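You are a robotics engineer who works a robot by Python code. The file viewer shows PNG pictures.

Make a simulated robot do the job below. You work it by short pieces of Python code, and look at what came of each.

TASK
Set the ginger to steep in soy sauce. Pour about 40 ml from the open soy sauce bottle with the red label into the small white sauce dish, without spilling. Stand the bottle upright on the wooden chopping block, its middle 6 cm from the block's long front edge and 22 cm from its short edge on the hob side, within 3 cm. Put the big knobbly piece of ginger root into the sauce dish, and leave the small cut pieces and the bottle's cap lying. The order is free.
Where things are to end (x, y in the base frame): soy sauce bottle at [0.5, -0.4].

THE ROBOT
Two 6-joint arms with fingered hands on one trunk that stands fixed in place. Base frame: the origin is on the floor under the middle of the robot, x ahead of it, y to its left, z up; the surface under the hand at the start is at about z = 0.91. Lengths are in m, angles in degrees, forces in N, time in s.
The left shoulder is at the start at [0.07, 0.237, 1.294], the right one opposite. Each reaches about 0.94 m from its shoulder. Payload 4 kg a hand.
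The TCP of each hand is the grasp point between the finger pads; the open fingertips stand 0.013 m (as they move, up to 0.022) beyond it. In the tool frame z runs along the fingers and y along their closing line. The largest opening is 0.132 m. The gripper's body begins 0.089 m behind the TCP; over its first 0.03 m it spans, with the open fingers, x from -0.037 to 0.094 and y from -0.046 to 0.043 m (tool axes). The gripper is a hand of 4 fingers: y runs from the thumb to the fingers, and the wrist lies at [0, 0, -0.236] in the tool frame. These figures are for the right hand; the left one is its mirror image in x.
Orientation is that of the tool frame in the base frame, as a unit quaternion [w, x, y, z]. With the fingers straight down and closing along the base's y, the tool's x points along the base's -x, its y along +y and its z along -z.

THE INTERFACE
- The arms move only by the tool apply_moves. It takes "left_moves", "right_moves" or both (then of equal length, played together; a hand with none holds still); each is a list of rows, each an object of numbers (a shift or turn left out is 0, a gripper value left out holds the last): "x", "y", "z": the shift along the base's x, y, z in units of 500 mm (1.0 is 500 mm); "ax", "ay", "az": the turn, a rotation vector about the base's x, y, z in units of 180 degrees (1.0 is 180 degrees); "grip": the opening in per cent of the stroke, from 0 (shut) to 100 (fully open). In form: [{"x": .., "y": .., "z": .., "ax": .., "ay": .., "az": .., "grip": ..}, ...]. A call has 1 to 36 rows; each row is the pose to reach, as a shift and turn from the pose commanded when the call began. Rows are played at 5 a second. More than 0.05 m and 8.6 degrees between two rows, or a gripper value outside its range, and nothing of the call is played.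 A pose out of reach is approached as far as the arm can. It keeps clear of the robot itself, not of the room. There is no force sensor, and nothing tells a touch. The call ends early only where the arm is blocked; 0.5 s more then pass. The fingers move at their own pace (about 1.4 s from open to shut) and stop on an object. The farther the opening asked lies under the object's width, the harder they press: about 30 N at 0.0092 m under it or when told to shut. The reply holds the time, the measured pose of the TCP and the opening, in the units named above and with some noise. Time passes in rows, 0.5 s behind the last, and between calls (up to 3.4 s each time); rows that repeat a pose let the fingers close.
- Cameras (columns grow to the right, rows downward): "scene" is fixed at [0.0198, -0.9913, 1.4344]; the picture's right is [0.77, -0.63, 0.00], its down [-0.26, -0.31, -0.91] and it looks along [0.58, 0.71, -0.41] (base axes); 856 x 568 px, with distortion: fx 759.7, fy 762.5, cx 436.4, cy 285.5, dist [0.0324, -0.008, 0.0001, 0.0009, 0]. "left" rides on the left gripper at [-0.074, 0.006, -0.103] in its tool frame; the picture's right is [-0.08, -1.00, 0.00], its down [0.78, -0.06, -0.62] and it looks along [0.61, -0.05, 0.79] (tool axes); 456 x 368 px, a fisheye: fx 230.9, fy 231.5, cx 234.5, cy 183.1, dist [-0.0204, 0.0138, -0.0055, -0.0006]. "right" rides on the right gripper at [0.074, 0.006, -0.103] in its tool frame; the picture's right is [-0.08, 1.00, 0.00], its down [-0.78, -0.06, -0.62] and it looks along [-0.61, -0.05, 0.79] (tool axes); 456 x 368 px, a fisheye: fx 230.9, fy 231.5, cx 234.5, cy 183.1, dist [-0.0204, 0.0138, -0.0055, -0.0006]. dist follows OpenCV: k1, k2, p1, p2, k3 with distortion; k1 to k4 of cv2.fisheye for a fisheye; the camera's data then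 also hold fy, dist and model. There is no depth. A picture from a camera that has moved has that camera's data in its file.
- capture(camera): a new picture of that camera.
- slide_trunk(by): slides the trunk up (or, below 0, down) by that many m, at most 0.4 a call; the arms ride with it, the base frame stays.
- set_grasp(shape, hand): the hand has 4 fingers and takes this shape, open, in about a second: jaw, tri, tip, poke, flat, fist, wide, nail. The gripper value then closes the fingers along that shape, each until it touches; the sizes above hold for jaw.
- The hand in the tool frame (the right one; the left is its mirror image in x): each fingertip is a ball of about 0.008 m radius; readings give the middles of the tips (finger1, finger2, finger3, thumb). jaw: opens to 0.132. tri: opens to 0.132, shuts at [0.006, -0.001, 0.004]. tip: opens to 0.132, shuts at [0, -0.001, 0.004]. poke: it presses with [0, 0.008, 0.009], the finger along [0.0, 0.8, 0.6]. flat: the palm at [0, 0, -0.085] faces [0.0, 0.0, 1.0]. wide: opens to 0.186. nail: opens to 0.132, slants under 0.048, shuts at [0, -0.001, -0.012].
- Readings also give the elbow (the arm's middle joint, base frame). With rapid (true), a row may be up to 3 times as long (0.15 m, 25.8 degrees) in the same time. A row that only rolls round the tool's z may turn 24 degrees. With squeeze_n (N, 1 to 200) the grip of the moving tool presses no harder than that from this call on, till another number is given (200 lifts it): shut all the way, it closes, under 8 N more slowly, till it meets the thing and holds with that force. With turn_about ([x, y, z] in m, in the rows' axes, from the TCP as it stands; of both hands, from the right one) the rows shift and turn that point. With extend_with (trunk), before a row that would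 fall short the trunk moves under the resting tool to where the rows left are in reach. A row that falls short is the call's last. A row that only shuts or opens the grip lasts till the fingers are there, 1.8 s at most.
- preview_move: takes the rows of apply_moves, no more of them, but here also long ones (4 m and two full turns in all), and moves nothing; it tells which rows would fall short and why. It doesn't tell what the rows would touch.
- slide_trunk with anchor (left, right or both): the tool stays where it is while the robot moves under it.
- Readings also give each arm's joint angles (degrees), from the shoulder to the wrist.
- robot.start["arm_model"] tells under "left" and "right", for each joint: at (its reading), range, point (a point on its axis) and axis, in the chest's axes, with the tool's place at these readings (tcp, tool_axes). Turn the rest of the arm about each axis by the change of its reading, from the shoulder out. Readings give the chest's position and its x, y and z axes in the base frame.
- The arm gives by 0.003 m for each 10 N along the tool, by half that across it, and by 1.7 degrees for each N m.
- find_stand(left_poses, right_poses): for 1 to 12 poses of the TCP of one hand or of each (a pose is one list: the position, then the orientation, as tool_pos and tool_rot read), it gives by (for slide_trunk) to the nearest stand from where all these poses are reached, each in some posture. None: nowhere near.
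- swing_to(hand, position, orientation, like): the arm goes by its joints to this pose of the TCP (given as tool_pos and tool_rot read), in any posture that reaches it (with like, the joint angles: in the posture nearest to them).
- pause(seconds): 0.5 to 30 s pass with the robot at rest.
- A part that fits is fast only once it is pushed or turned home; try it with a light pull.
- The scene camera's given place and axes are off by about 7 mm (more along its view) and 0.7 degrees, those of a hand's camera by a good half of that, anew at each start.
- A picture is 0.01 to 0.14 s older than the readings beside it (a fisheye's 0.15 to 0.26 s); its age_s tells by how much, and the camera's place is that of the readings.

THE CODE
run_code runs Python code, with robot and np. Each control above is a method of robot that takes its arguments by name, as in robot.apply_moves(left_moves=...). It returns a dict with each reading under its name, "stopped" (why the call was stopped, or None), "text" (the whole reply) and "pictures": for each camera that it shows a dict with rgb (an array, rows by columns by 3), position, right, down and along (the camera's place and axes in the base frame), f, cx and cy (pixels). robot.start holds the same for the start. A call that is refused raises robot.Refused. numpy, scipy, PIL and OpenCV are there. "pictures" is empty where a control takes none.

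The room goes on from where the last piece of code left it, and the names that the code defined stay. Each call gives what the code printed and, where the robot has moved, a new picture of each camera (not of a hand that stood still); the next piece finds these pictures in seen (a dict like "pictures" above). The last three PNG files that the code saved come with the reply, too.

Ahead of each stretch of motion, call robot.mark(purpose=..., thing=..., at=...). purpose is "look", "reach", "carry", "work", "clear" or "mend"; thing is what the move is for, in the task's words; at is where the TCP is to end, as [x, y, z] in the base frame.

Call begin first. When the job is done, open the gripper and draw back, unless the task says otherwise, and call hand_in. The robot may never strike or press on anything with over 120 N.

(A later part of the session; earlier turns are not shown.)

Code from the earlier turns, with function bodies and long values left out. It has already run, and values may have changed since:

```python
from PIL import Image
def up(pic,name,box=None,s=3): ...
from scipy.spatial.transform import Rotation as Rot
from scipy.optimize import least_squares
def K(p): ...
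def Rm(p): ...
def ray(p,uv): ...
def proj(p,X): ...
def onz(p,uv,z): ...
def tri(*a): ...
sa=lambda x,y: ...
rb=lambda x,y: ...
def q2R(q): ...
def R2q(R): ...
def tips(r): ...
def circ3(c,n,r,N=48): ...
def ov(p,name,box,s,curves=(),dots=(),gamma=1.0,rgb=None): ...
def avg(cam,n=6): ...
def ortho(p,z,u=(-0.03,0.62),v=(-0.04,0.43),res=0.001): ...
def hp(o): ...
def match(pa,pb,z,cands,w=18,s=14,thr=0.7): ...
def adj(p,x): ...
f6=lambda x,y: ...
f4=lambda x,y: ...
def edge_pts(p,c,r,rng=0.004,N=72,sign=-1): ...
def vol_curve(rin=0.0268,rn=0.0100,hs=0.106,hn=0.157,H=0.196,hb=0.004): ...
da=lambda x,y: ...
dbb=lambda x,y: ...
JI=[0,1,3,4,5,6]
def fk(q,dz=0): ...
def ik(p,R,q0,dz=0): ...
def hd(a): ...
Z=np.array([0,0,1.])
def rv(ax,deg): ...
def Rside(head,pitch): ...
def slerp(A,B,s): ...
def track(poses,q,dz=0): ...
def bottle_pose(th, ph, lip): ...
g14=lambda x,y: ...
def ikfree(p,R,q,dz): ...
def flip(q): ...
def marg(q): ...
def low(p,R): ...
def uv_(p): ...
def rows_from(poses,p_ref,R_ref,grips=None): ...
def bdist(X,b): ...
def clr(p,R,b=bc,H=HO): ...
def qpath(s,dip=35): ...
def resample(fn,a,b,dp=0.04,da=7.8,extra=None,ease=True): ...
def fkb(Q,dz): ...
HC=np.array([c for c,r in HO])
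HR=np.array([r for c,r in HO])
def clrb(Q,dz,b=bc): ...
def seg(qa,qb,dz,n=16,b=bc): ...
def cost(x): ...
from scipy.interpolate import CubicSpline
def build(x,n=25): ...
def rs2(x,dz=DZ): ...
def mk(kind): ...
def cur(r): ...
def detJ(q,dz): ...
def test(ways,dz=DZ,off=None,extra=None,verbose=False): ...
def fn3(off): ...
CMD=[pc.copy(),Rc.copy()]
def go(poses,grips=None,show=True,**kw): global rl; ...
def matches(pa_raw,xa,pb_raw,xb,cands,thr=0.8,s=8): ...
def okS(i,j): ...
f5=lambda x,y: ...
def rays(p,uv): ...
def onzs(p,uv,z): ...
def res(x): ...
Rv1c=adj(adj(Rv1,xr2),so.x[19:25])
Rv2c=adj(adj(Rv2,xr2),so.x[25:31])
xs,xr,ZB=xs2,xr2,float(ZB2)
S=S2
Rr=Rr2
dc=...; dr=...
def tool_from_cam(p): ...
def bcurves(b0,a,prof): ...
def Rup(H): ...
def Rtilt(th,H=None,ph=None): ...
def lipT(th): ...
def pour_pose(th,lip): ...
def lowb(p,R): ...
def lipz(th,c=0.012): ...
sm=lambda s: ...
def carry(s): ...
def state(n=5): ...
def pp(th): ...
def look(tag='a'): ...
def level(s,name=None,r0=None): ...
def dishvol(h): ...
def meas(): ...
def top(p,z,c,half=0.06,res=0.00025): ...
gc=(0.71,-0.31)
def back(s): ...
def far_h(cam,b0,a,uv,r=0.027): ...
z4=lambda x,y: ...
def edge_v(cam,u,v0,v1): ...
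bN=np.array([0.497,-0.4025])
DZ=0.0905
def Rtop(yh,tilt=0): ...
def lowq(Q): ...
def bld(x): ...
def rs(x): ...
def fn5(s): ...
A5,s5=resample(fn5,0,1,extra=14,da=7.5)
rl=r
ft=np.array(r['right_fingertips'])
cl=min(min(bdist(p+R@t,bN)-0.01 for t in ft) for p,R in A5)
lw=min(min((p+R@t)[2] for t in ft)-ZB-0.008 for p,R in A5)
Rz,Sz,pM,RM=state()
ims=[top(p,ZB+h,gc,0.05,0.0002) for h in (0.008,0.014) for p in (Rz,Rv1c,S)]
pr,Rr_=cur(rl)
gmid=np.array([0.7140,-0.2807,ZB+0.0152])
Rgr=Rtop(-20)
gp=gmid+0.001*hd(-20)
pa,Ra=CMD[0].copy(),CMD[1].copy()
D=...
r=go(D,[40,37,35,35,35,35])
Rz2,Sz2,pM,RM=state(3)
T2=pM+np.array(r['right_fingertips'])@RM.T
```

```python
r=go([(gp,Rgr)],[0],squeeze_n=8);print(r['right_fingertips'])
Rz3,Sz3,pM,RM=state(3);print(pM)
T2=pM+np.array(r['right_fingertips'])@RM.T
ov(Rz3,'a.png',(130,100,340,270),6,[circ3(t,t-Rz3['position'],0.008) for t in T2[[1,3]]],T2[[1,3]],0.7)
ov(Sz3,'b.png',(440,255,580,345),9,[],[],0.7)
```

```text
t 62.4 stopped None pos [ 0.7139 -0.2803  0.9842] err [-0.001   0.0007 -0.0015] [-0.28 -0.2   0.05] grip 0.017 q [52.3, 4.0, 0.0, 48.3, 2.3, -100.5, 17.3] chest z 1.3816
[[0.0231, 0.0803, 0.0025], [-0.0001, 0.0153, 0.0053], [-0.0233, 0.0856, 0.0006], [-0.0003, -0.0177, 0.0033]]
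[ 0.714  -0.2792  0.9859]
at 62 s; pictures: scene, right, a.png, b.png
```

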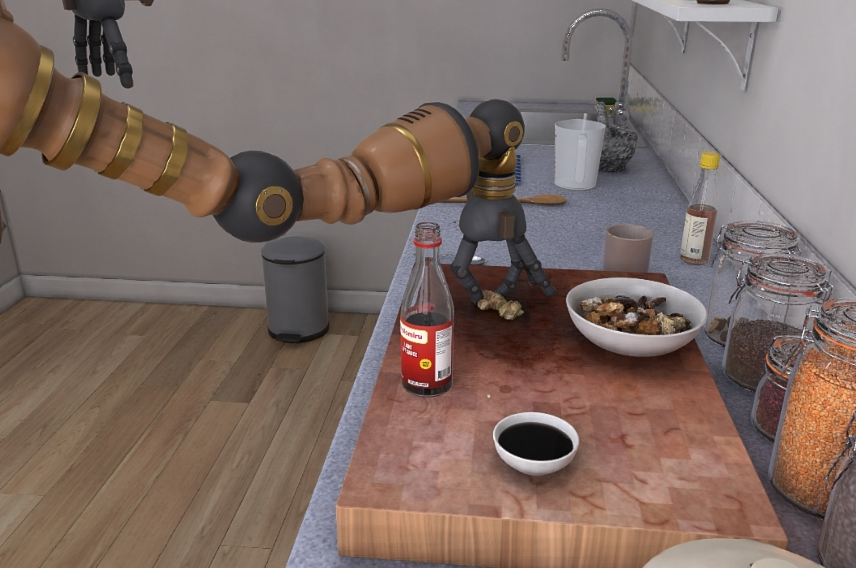

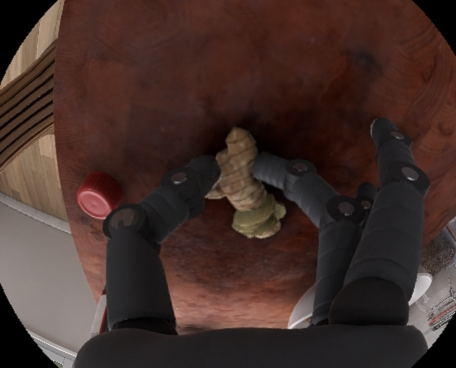

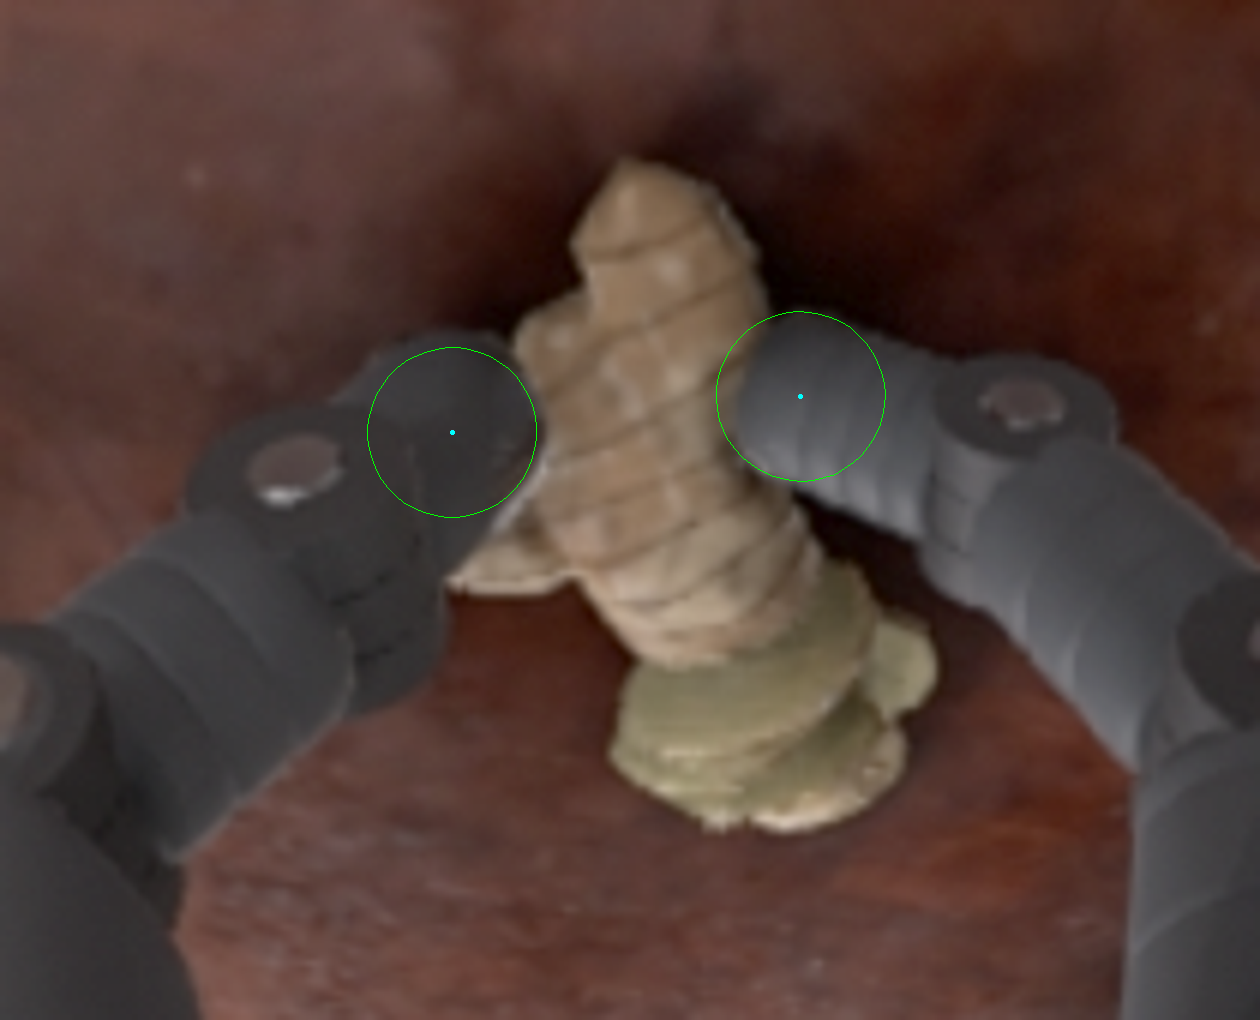

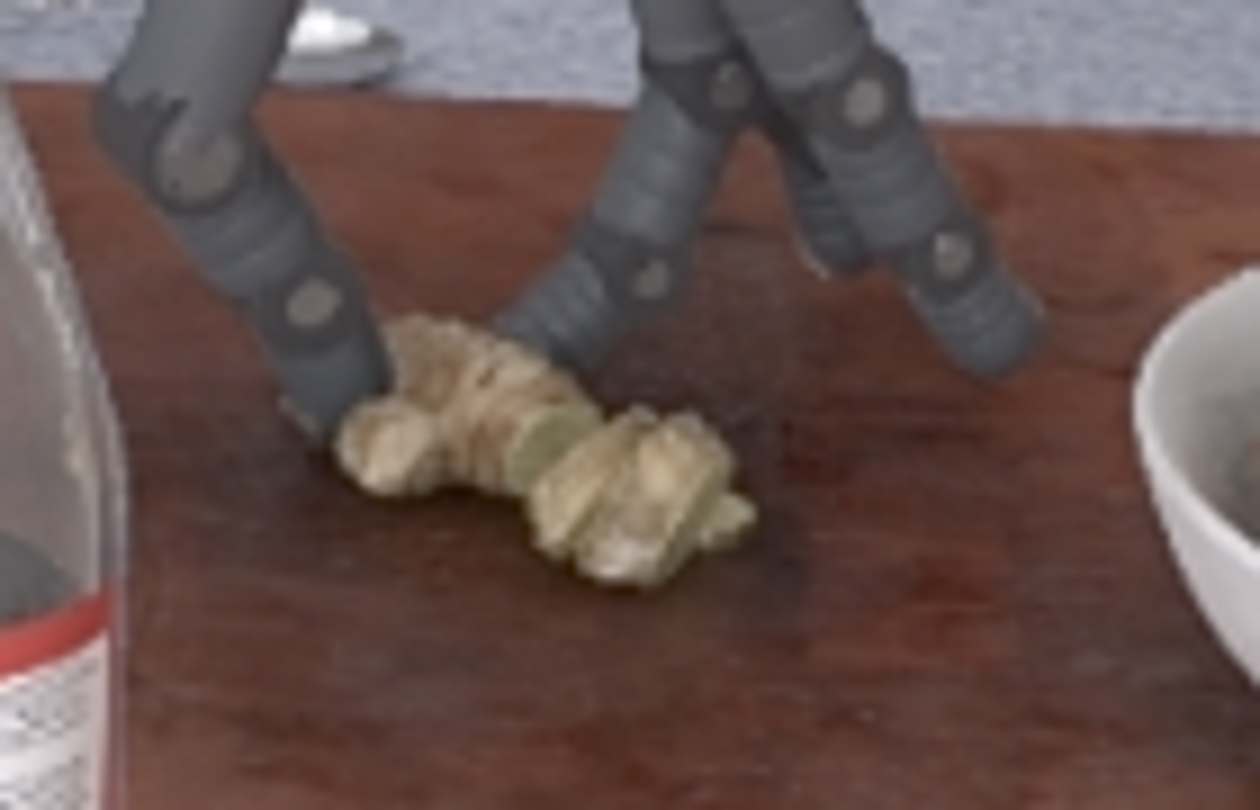

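```python
def on_tool_x(cam,uv,x,p=None,R=None):
    d=RM.T@ray(cam,uv);o=RM.T@(cam['position']-pM);return o+d*(x-o[0])/d[0]
h6=lambda x,y:(130+x/6-.5,100+y/6-.5);s9=lambda x,y:(440+x/9-.5,255+y/9-.5)
print('finger dist',on_tool_x(Rz3,h6(1027,402),0.0095),on_tool_x(Sz3,s9(652,280),-0.0095))
print('finger mid',on_tool_x(Rz3,(346,208),0.011),on_tool_x(Sz3,s9(730,85),-0.011))
print('thumb dist',on_tool_x(Rz3,h6(297,468),0.012),on_tool_x(Sz3,s9(312,303),-0.012))
print('thumb mid',on_tool_x(Rz3,(122,217),0.014),on_tool_x(Sz3,s9(198,162),-0.014))
qa=np.array(rl['right_joint angles'])
plift=gp+[0,0.005,0.03];ql,e=ikfree(plift,Rgr,qa,DZ)
Rd=Rtop(-35);pdh=np.r_[dc[:2]+[0.001,0.004],ZB+0.075];qd,e=ikfree(pdh,Rd,[15,54,0,84,53,-102,25],DZ);print(ql.round(),qd.round())
def bld(x):
    W=np.zeros((3,7));W[:,JI]=x.reshape(3,6)
    return CubicSpline([0,0.25,0.5,0.75,1],np.vstack([ql,W,qd]),bc_type='natural')
ss=np.linspace(0,1,25)
def rs(x):
    f=bld(x);Q=f(ss);c,p,R=clrb(Q,DZ,bN)
    dR=Rot.from_matrix(R[1:]@R[:-1].transpose(0,2,1)).as_rotvec();h=lambda v:np.maximum(np.atleast_1d(v),0)
    return np.concatenate([np.diff(p,axis=0).ravel()/0.04,np.degrees(dR).ravel()/8,np.diff(Q,axis=0).ravel()/16,np.diff(p,2,axis=0).ravel()/0.01,
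      600*h(0.045-c),600*h(np.interp(ss,[0,0.15,0.85,1],[0.03,0.085,0.085,0.06])-lowq(Q)),h(-109-Q[:,5]),h(Q[:,1]-68)])
x0=np.array([(ql+(qd-ql)*s)[JI]+[5,0,0,0,0,0] for s in (0.25,0.5,0.75)]).ravel()
o=least_squares(rs,x0,x_scale=10,max_nfev=200);f6_=bld(o.x);print(o.cost)
A6,s6=resample(lambda s:fk(f6_(s),DZ)[:2],0,1,dp=0.034,da=6,extra=10)
for (p,R),s in zip(A6,s6): print(round(s,2),p.round(3),R[:,2].round(2),f6_(s).round()[JI],clrb(f6_(s)[None],DZ,bN)[0].round(3),lowq(f6_(s)[None]).round(3),fk(f6_(s),DZ)[2][[3,5]].round(2).tolist())
L0=[(gp+(plift-gp)*s,Rgr) for s in (0.15,0.5,1.0)]
print(robot.preview_move(right_moves=rows_from(L0+A6,*CMD))['text'].split('\n')[0])
```

```text
finger dist [ 0.0095  0.0324 -0.0113] [-0.0095  0.0314 -0.0095]
finger mid [ 0.011   0.0441 -0.0434] [-0.011   0.0427 -0.0422]
thumb dist [ 0.012  -0.0261 -0.0177] [-0.012  -0.0286 -0.0154]
thumb mid [ 0.014  -0.0455 -0.0446] [-0.014  -0.0491 -0.043 ]
[  53.    4.    0.   51.    2. -105.   18.] [  17.   57.    0.   87.   56. -106.   33.]
6.090197106764481
0.02 [ 0.717 -0.282  1.027] [ 0.04 -0.01 -1.  ] [  52.    4.   55.    2. -105.   18.] [0.062] [0.04] [[0.37, -0.26, 1.19], [0.71, -0.28, 1.26]]
0.07 [ 0.72  -0.293  1.049] [ 0.12 -0.02 -0.99] [  50.    5.   62.    3. -106.   18.] [0.058] [0.057] [[0.37, -0.27, 1.18], [0.69, -0.29, 1.28]]
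0.13 [ 0.718 -0.307  1.078] [ 0.21 -0.04 -0.98] [  48.    7.   71.    4. -107.   19.] [0.054] [0.079] [[0.36, -0.28, 1.17], [0.67, -0.3, 1.31]]
0.2 [ 0.711 -0.322  1.105] [ 0.29 -0.06 -0.95] [  45.    9.   80.    5. -108.   19.] [0.05] [0.1] [[0.35, -0.29, 1.16], [0.64, -0.31, 1.33]]
0.27 [ 0.701 -0.341  1.129] [ 0.36 -0.08 -0.93] [  43.   12.   87.    7. -109.   21.] [0.047] [0.118] [[0.34, -0.31, 1.15], [0.61, -0.32, 1.35]]
0.34 [ 0.689 -0.365  1.147] [ 0.41 -0.1  -0.91] [  42.   16.   92.   10. -109.   22.] [0.045] [0.133] [[0.32, -0.34, 1.15], [0.59, -0.34, 1.36]]
0.42 [ 0.676 -0.392  1.158] [ 0.44 -0.11 -0.89] [  40.   21.   95.   15. -109.   24.] [0.045] [0.141] [[0.31, -0.37, 1.15], [0.57, -0.37, 1.37]]
0.5 [ 0.661 -0.42   1.159] [ 0.43 -0.11 -0.9 ] [  38.   26.   96.   20. -109.   26.] [0.049] [0.143] [[0.3, -0.4, 1.15], [0.56, -0.39, 1.37]]
0.57 [ 0.645 -0.447  1.152] [ 0.4  -0.11 -0.91] [  37.   31.   96.   26. -109.   27.] [0.055] [0.139] [[0.28, -0.42, 1.16], [0.55, -0.42, 1.37]]
0.63 [ 0.628 -0.472  1.142] [ 0.35 -0.1  -0.93] [  35.   36.   95.   31. -109.   28.] [0.048] [0.132] [[0.27, -0.45, 1.17], [0.55, -0.45, 1.36]]
0.69 [ 0.609 -0.495  1.129] [ 0.29 -0.08 -0.95] [  34.   40.   93.   36. -109.   29.] [0.045] [0.124] [[0.25, -0.47, 1.17], [0.54, -0.48, 1.35]]
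0.75 [ 0.589 -0.515  1.115] [ 0.24 -0.06 -0.97] [  31.   44.   92.   40. -109.   29.] [0.047] [0.114] [[0.23, -0.49, 1.18], [0.53, -0.5, 1.34]]
0.81 [ 0.568 -0.533  1.099] [ 0.18 -0.05 -0.98] [  29.   47.   90.   44. -108.   30.] [0.055] [0.102] [[0.22, -0.5, 1.18], [0.52, -0.52, 1.33]]
0.87 [ 0.545 -0.548  1.082] [ 0.12 -0.03 -0.99] [  25.   50.   89.   48. -108.   31.] [0.066] [0.089] [[0.2, -0.51, 1.19], [0.52, -0.54, 1.32]]
0.93 [ 0.522 -0.562  1.065] [ 0.07 -0.02 -1.  ] [  22.   53.   88.   52. -107.   32.] [0.067] [0.076] [[0.18, -0.53, 1.2], [0.51, -0.56, 1.3]]
0.98 [ 0.502 -0.572  1.052] [ 0.02 -0.01 -1.  ] [  19.   56.   88.   55. -106.   32.] [0.071] [0.067] [[0.17, -0.53, 1.2], [0.5, -0.57, 1.29]]
1.0 [ 0.492 -0.577  1.045] [ 0. -0. -1.] [  17.   57.   87.   56. -106.   33.] [0.074] [0.061] [[0.16, -0.54, 1.21], [0.49, -0.58, 1.28]]
every row is in reach
at 62 s; pictures: scene
```

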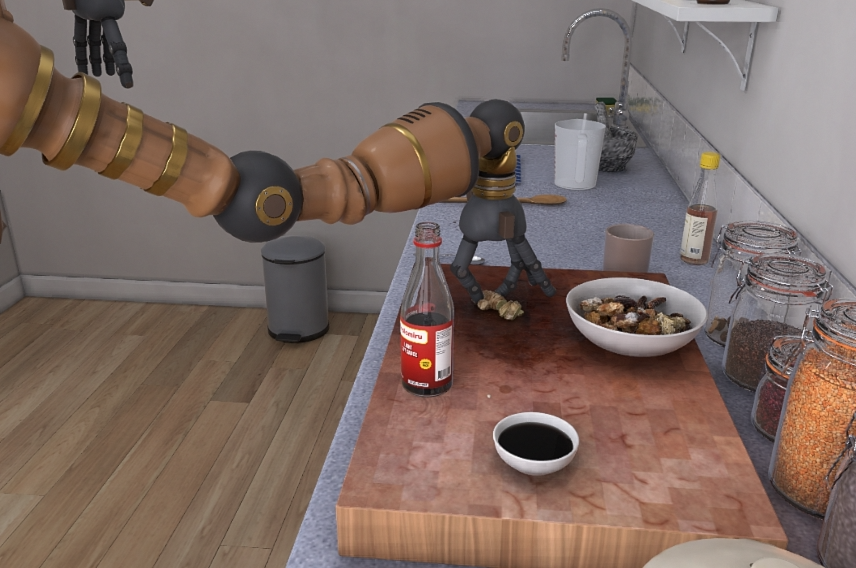

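```python
def clrb(Q,dz,b=bN):
    p,R,ps=fkb(Q,dz);X=p[:,None]+np.einsum('nij,kj->nki',R,HC);ts=np.linspace(0,0.88,9)
    F=np.stack([ps[:,3]+(ps[:,5]-ps[:,3])*t for t in ts],1);X=np.concatenate([X,F],1);rr=np.r_[HR,np.interp(ts,[0,0.3,0.5,1],[.06,.06,.074,.074])]
    h=X[...,2]-ZB;r=np.interp(h,[0,.106,.157,.198],[.03,.03,.015,.015]);d=np.linalg.norm(X[...,:2]-b,axis=2)-r
    d=np.where(h>.198,np.hypot(np.maximum(d,0),h-.198),d)-rr
    return d.min(1),p,R
o=least_squares(rs,o.x,x_scale=10,max_nfev=200);f6_=bld(o.x)
A6,s6=resample(lambda s:fk(f6_(s),DZ)[:2],0,1,dp=0.034,da=6,extra=10)
cc=clrb(f6_(np.linspace(0,1,80)),DZ)[0];print(cc.min(),len(A6),max(p[2] for p,R in A6),f6_(ss)[:,5].min())
tx=robot.preview_move(right_moves=rows_from(L0+A6,*CMD))['text'].split('\n')[0];print(tx)
if tx.startswith('every') and cc.min()>0.035:
    robot.mark(purpose='carry',thing='big knobbly piece of ginger root to the sauce dish',at=[float(v) for v in np.r_[pdh[:2],ZB+0.03]])
    r=go(L0+A6);print(r['right_fingertips'])
    Rz4,Sz4,pM,RM=state(3);print(pM)
    ov(Rz4,'a.png',(130,70,340,270),6,[circ3(dc,Z,dr)],[dc],0.8)
    ov(Sz4,'b.png',(460,270,620,490),6,[],[],0.8)
```

```text
0.04482734812260418 18 1.176753195491923 -109.07582174668825
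every row is in reach
t 67.5 stopped None pos [ 0.4913 -0.5775  1.0427] err [-0.0008 -0.0003 -0.0028] [-0.05  0.1  -0.49] grip 0.0001 q [17.4, 56.6, 0.0, 87.0, 55.7, -105.8, 32.8] chest z 1.3816
[[0.0233, 0.0788, 0.0042], [-0.0002, 0.0053, 0.0047], [-0.0227, 0.085, 0.0006], [0.0002, -0.0065, 0.0034]]
[ 0.4914 -0.5775  1.0444]
at 68 s; pictures: scene, right, a.png, b.png
```

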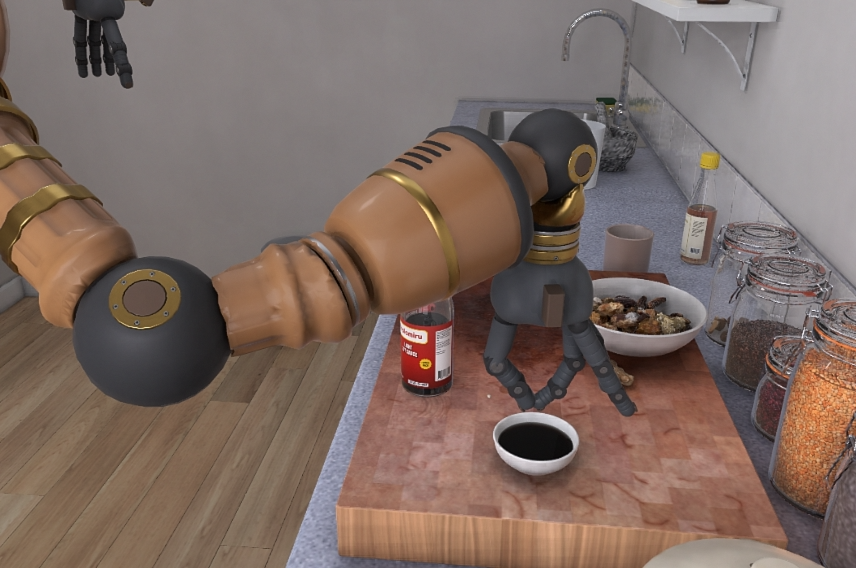

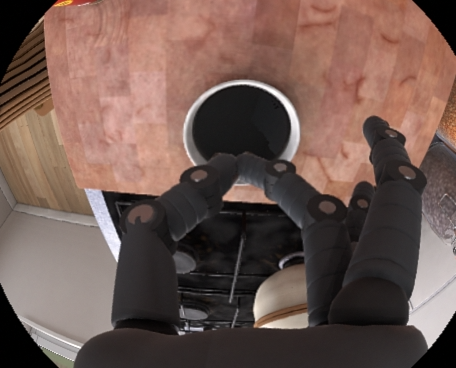

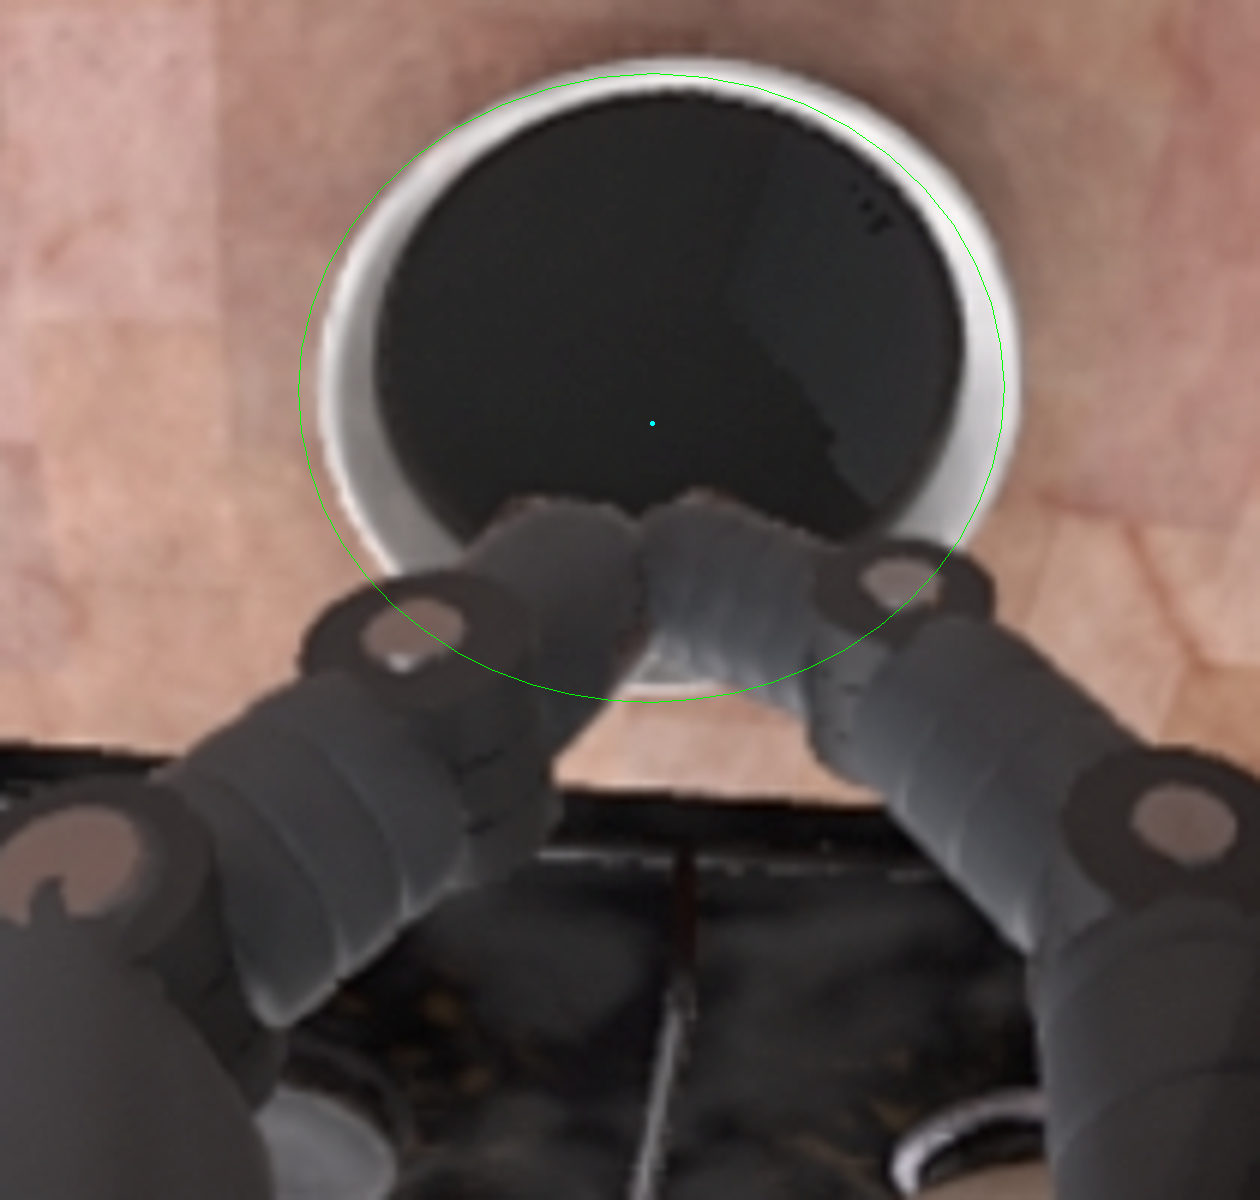

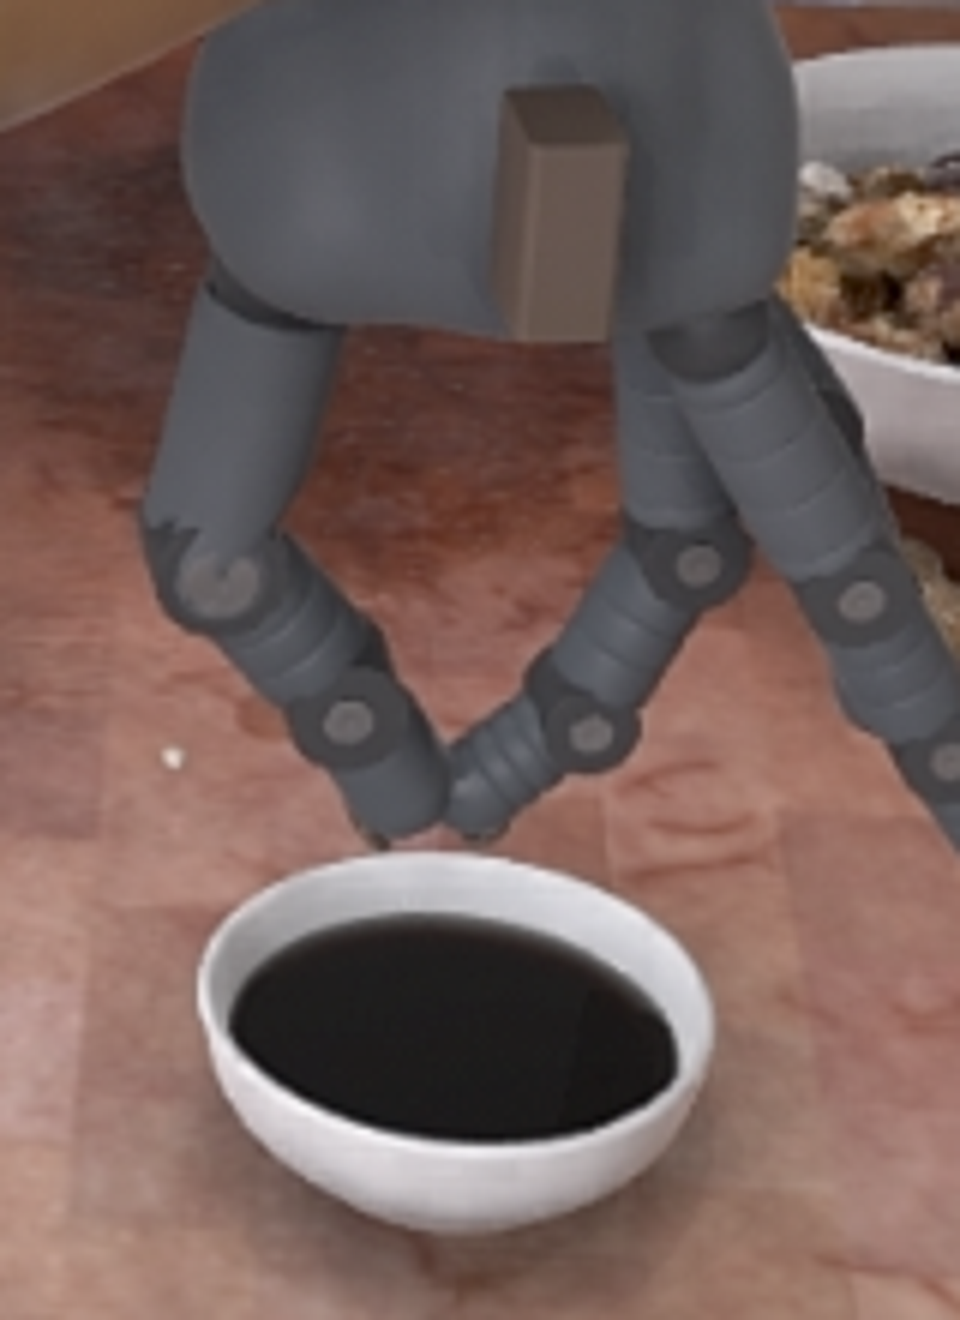

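```python
Sz5=adj(avg('scene'),xs)
ov(Sz5,'a.png',(560,270,720,420),8,[],[],0.7)
ov(S,'b.png',(560,270,720,420),8,[],[],0.7)
print(onz(Sz5,(622,376),ZB+0.011),onz(Sz5,(630,381),ZB+0.011))
```

```text
[ 0.6792 -0.5438  0.9815] [ 0.6773 -0.5567  0.9815]
at 68 s; pictures: a.png, b.png
```

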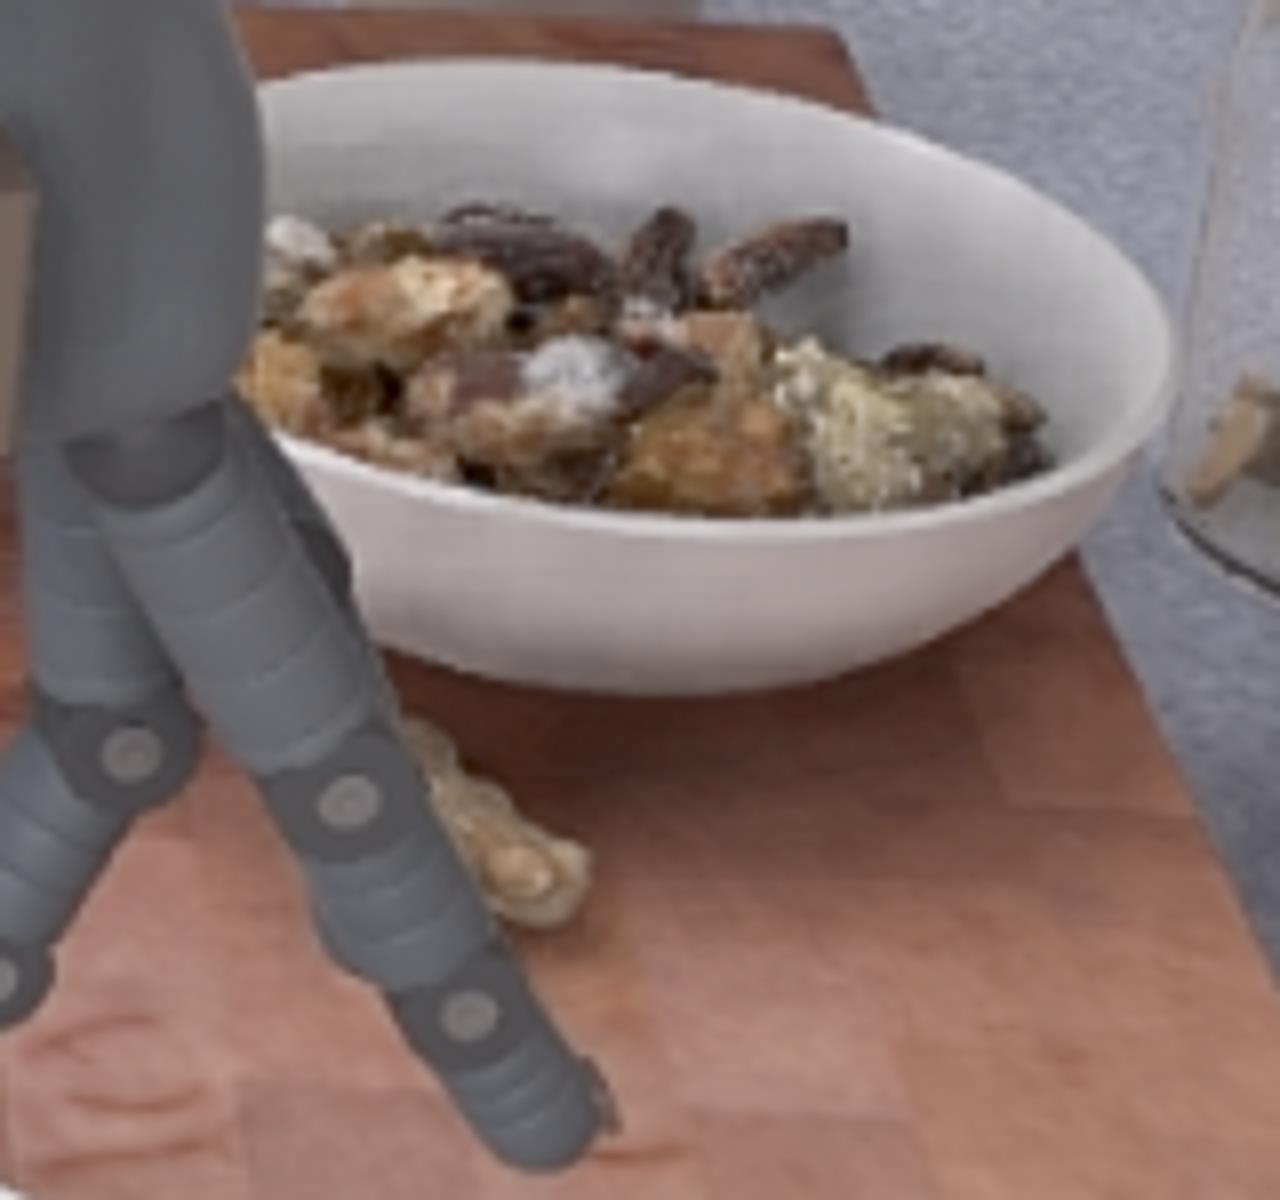

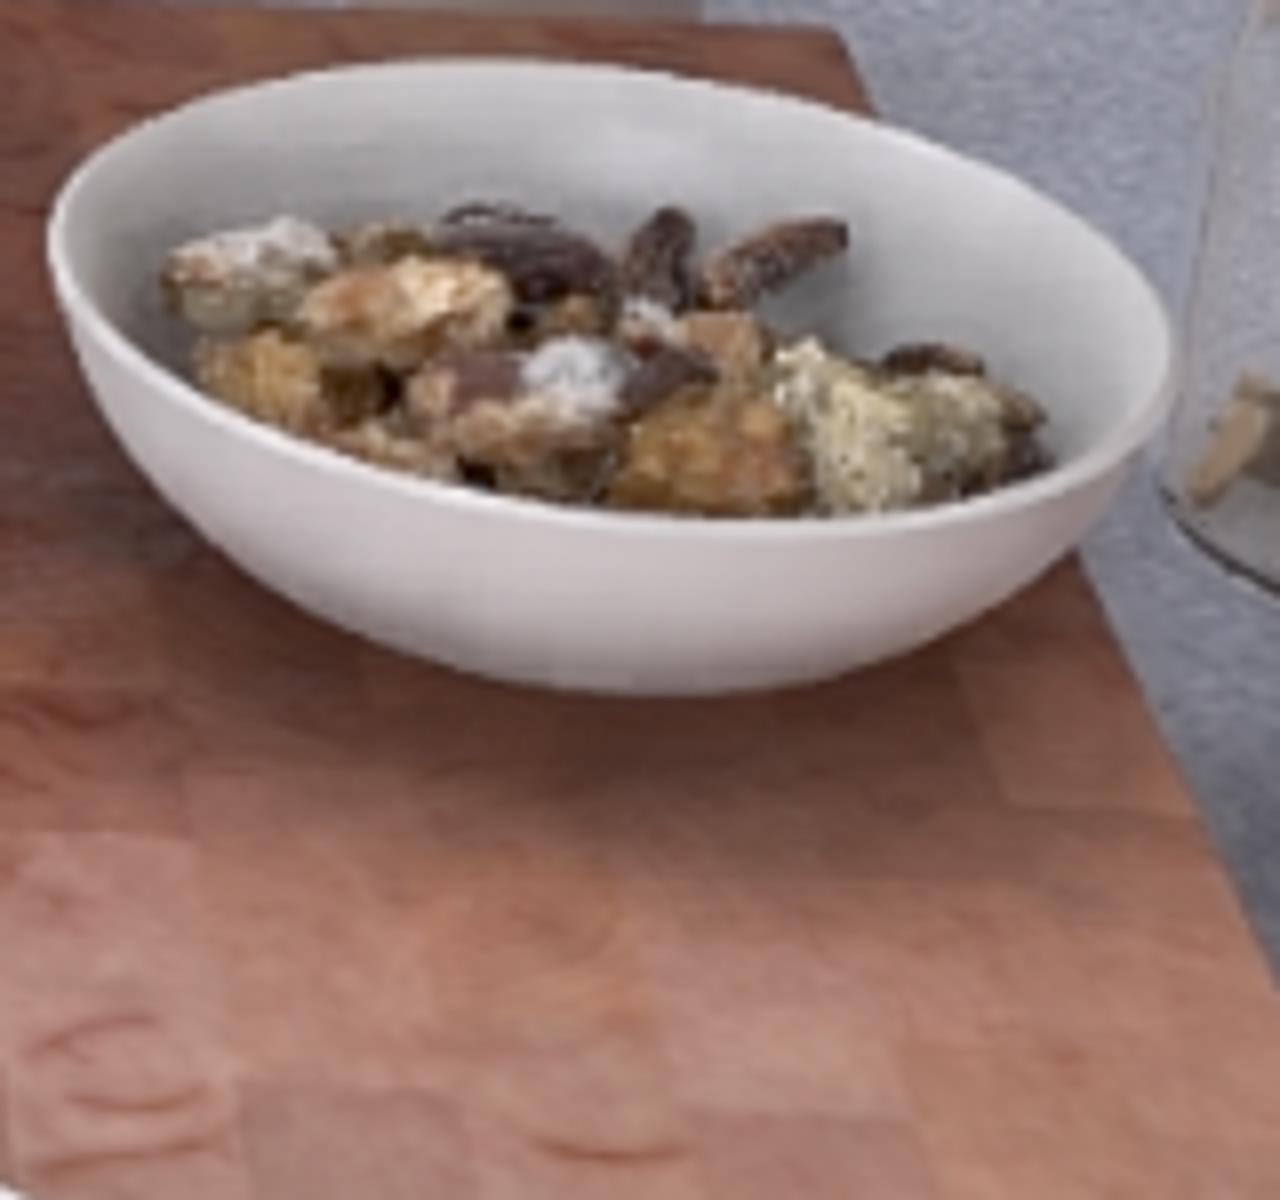

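```python
z8=lambda x,y:(560+x/8-.5,270+y/8-.5)
Es=[z8(*u) for u in [(48,235),(130,132),(260,84),(500,57),(700,77),(880,120),(1050,205),(1150,300),(1175,370)]]
Er=[rb(*u) for u in [(577,1060),(612,985),(690,930),(780,925),(860,958),(896,1025),(868,1085),(790,1130),(700,1141),(615,1112)]]
Er=[rb(*u) for u in [(577,1060),(896,1025),(868,1085),(790,1130),(700,1141),(615,1112)]]
f=lambda x:np.r_[np.linalg.norm(onzs(S,Es,x[2])[:,:2]-x[:2],axis=1)-x[3],np.linalg.norm(onzs(Rr,Er,x[2])[:,:2]-x[:2],axis=1)-x[3]]
o=least_squares(f,[0.766,-0.488,1.02,0.09]);print(o.x,o.fun.round(4));bw_c,bw_r=o.x[:3],o.x[3]
ov(S,'a.png',(555,265,720,370),7,[circ3(bw_c,Z,bw_r),circ3(np.r_[bw_c[:2],ZB+0.001],Z,0.04),circ3(np.r_[bw_c[:2],ZB+0.02],Z,0.068)],[],0.8)
ov(Rv2c,'b.png',(0,160,90,280),7,[circ3(bw_c,Z,bw_r)],[],0.8)
qa=np.array(rl['right_joint angles'])
for yh in (-30,-55):
  for lean in (0,15,25):
    for hgt in (0.016,0.10):
        R=rv(np.cross(Z,hd(31)),-lean)@Rtop(yh);p=np.array([0.678,-0.542,ZB+hgt]);q,e=ikfree(p,R,qa,DZ)
        print(yh,lean,hgt,R[:,2].round(2),q.round()[JI],round(e,1),clrb(q[None],DZ)[0].round(3))
```

```text
[ 0.7723 -0.4851  1.0261  0.0866] [ 0.0001 -0.0014 -0.0015  0.0013  0.0012  0.0014 -0.0013 -0.001   0.0009
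  0.0026  0.0004  0.0003  0.0006 -0.0005 -0.003 ]
-30 0 0.016 [ 0.  0. -1.] [ 62.  26.  25.  12. -89.   6.] 0.0 [0.017]
-30 0 0.1 [ 0.  0. -1.] [  62.   28.   38.   13. -102.    8.] 0.0 [0.054]
-30 15 0.016 [ 0.22  0.13 -0.97] [ 47.  33.  46.  34. -88.   8.] 0.0 [0.026]
-30 15 0.1 [ 0.22  0.13 -0.97] [ 50.  35.  53.  34. -98.  12.] 0.0 [0.057]
-30 25 0.016 [ 0.36  0.22 -0.91] [ 40.  37.  52.  47. -82.   8.] 0.0 [0.049]
-30 25 0.1 [ 0.36  0.22 -0.91] [ 43.  40.  60.  48. -92.  14.] 0.0 [0.075]
-55 0 0.016 [ 0.  0. -1.] [ 62.  26.  25.  12. -89.  31.] 0.0 [0.017]
-55 0 0.1 [ 0.  0. -1.] [  62.   28.   38.   13. -102.   33.] 0.0 [0.054]
-55 15 0.016 [ 0.22  0.13 -0.97] [ 47.  33.  46.  34. -88.  33.] 0.0 [0.026]
-55 15 0.1 [ 0.22  0.13 -0.97] [ 50.  35.  53.  34. -98.  37.] 0.0 [0.057]
-55 25 0.016 [ 0.36  0.22 -0.91] [ 40.  37.  52.  47. -82.  33.] 0.0 [0.049]
-55 25 0.1 [ 0.36  0.22 -0.91] [ 43.  40.  60.  48. -92.  39.] 0.0 [0.075]
at 68 s; pictures: a.png, b.png
```

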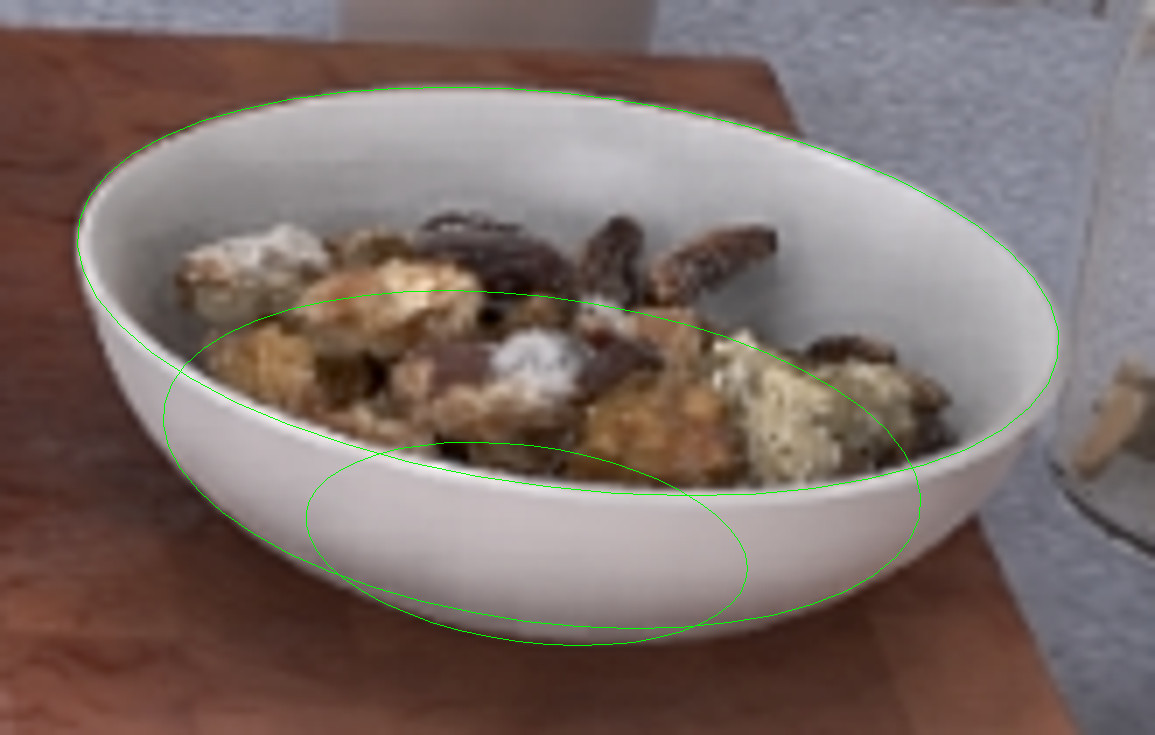

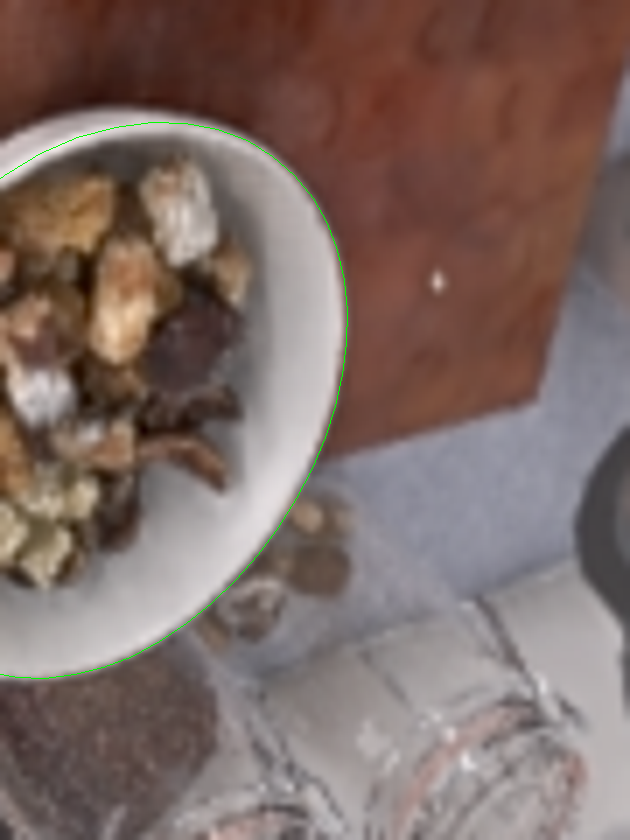

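```python
ph_=np.array([0.658,-0.554,ZB+0.092]);Rh=rv(np.cross(Z,hd(31)),-15)@Rtop(-40)
pa,Ra=CMD[0].copy(),CMD[1].copy()
A7,_=resample(lambda s:(pa+(ph_-pa)*s+Z*0.012*np.sin(np.pi*s),slerp(Ra,Rh,s)),0,1,dp=0.032,da=6)
Q,E=track(A7,np.array(rl['right_joint angles']),DZ);print(Q[-1].round(),E.max(),clrb(Q,DZ)[0].round(3))
tx=robot.preview_move(right_moves=rows_from(A7,*CMD))['text'].split('\n')[0];print(tx)
if tx.startswith('every'):
    robot.mark(purpose='mend',thing='big knobbly piece of ginger root (slipped onto the block)',at=[0.678,-0.542,ZB+0.015])
    r=robot.set_grasp(shape='jaw',hand='right');rl=r
    r=go(A7,list(np.linspace(88,45,len(A7))));print(r['right_fingertips'])
    Rz6,Sz6,pM,RM=state();print(pM)
    g2=(0.68,-0.54)
    ims=[top(p,ZB+h,g2,0.05,0.0002) for h in (0.008,0.016) for p in (Rz6,Sz6)]
    Image.fromarray(np.vstack([np.hstack(ims[:2]),np.hstack(ims[2:])])).save('a.png')
    ov(Sz6,'b.png',(570,335,660,405),12,[],[],0.7)
    u,v=proj(Rz6,[0.68,-0.54,ZB+0.01])[0].astype(int);ov(Rz6,'c.png',(u-50,v-50,u+50,v+50),10,[],[],0.7);print(u,v)
```

```text
[ 46.  38.   0.  57.  38. -99.  22.] 6.073242492180103e-12 [0.078 0.087 0.08  0.08  0.08  0.072 0.067]
every row is in reach
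t 70.3 stopped None pos [ 0.6574 -0.5533  1.0638] err [-0.0006  0.0007  0.0013] [ 0.18  0.07 -0.26] grip 0.0655 q [46.7, 37.6, 0.0, 57.0, 38.1, -98.8, 22.6] chest z 1.3833
[[0.0236, 0.0387, 0.0048], [0.0001, 0.0385, 0.005], [-0.0231, 0.0382, 0.0046], [-0.0002, -0.043, 0.0043]]
[ 0.6573 -0.5543  1.0652]
235 109
at 70 s; pictures: scene, right, a.png, b.png, c.png
```

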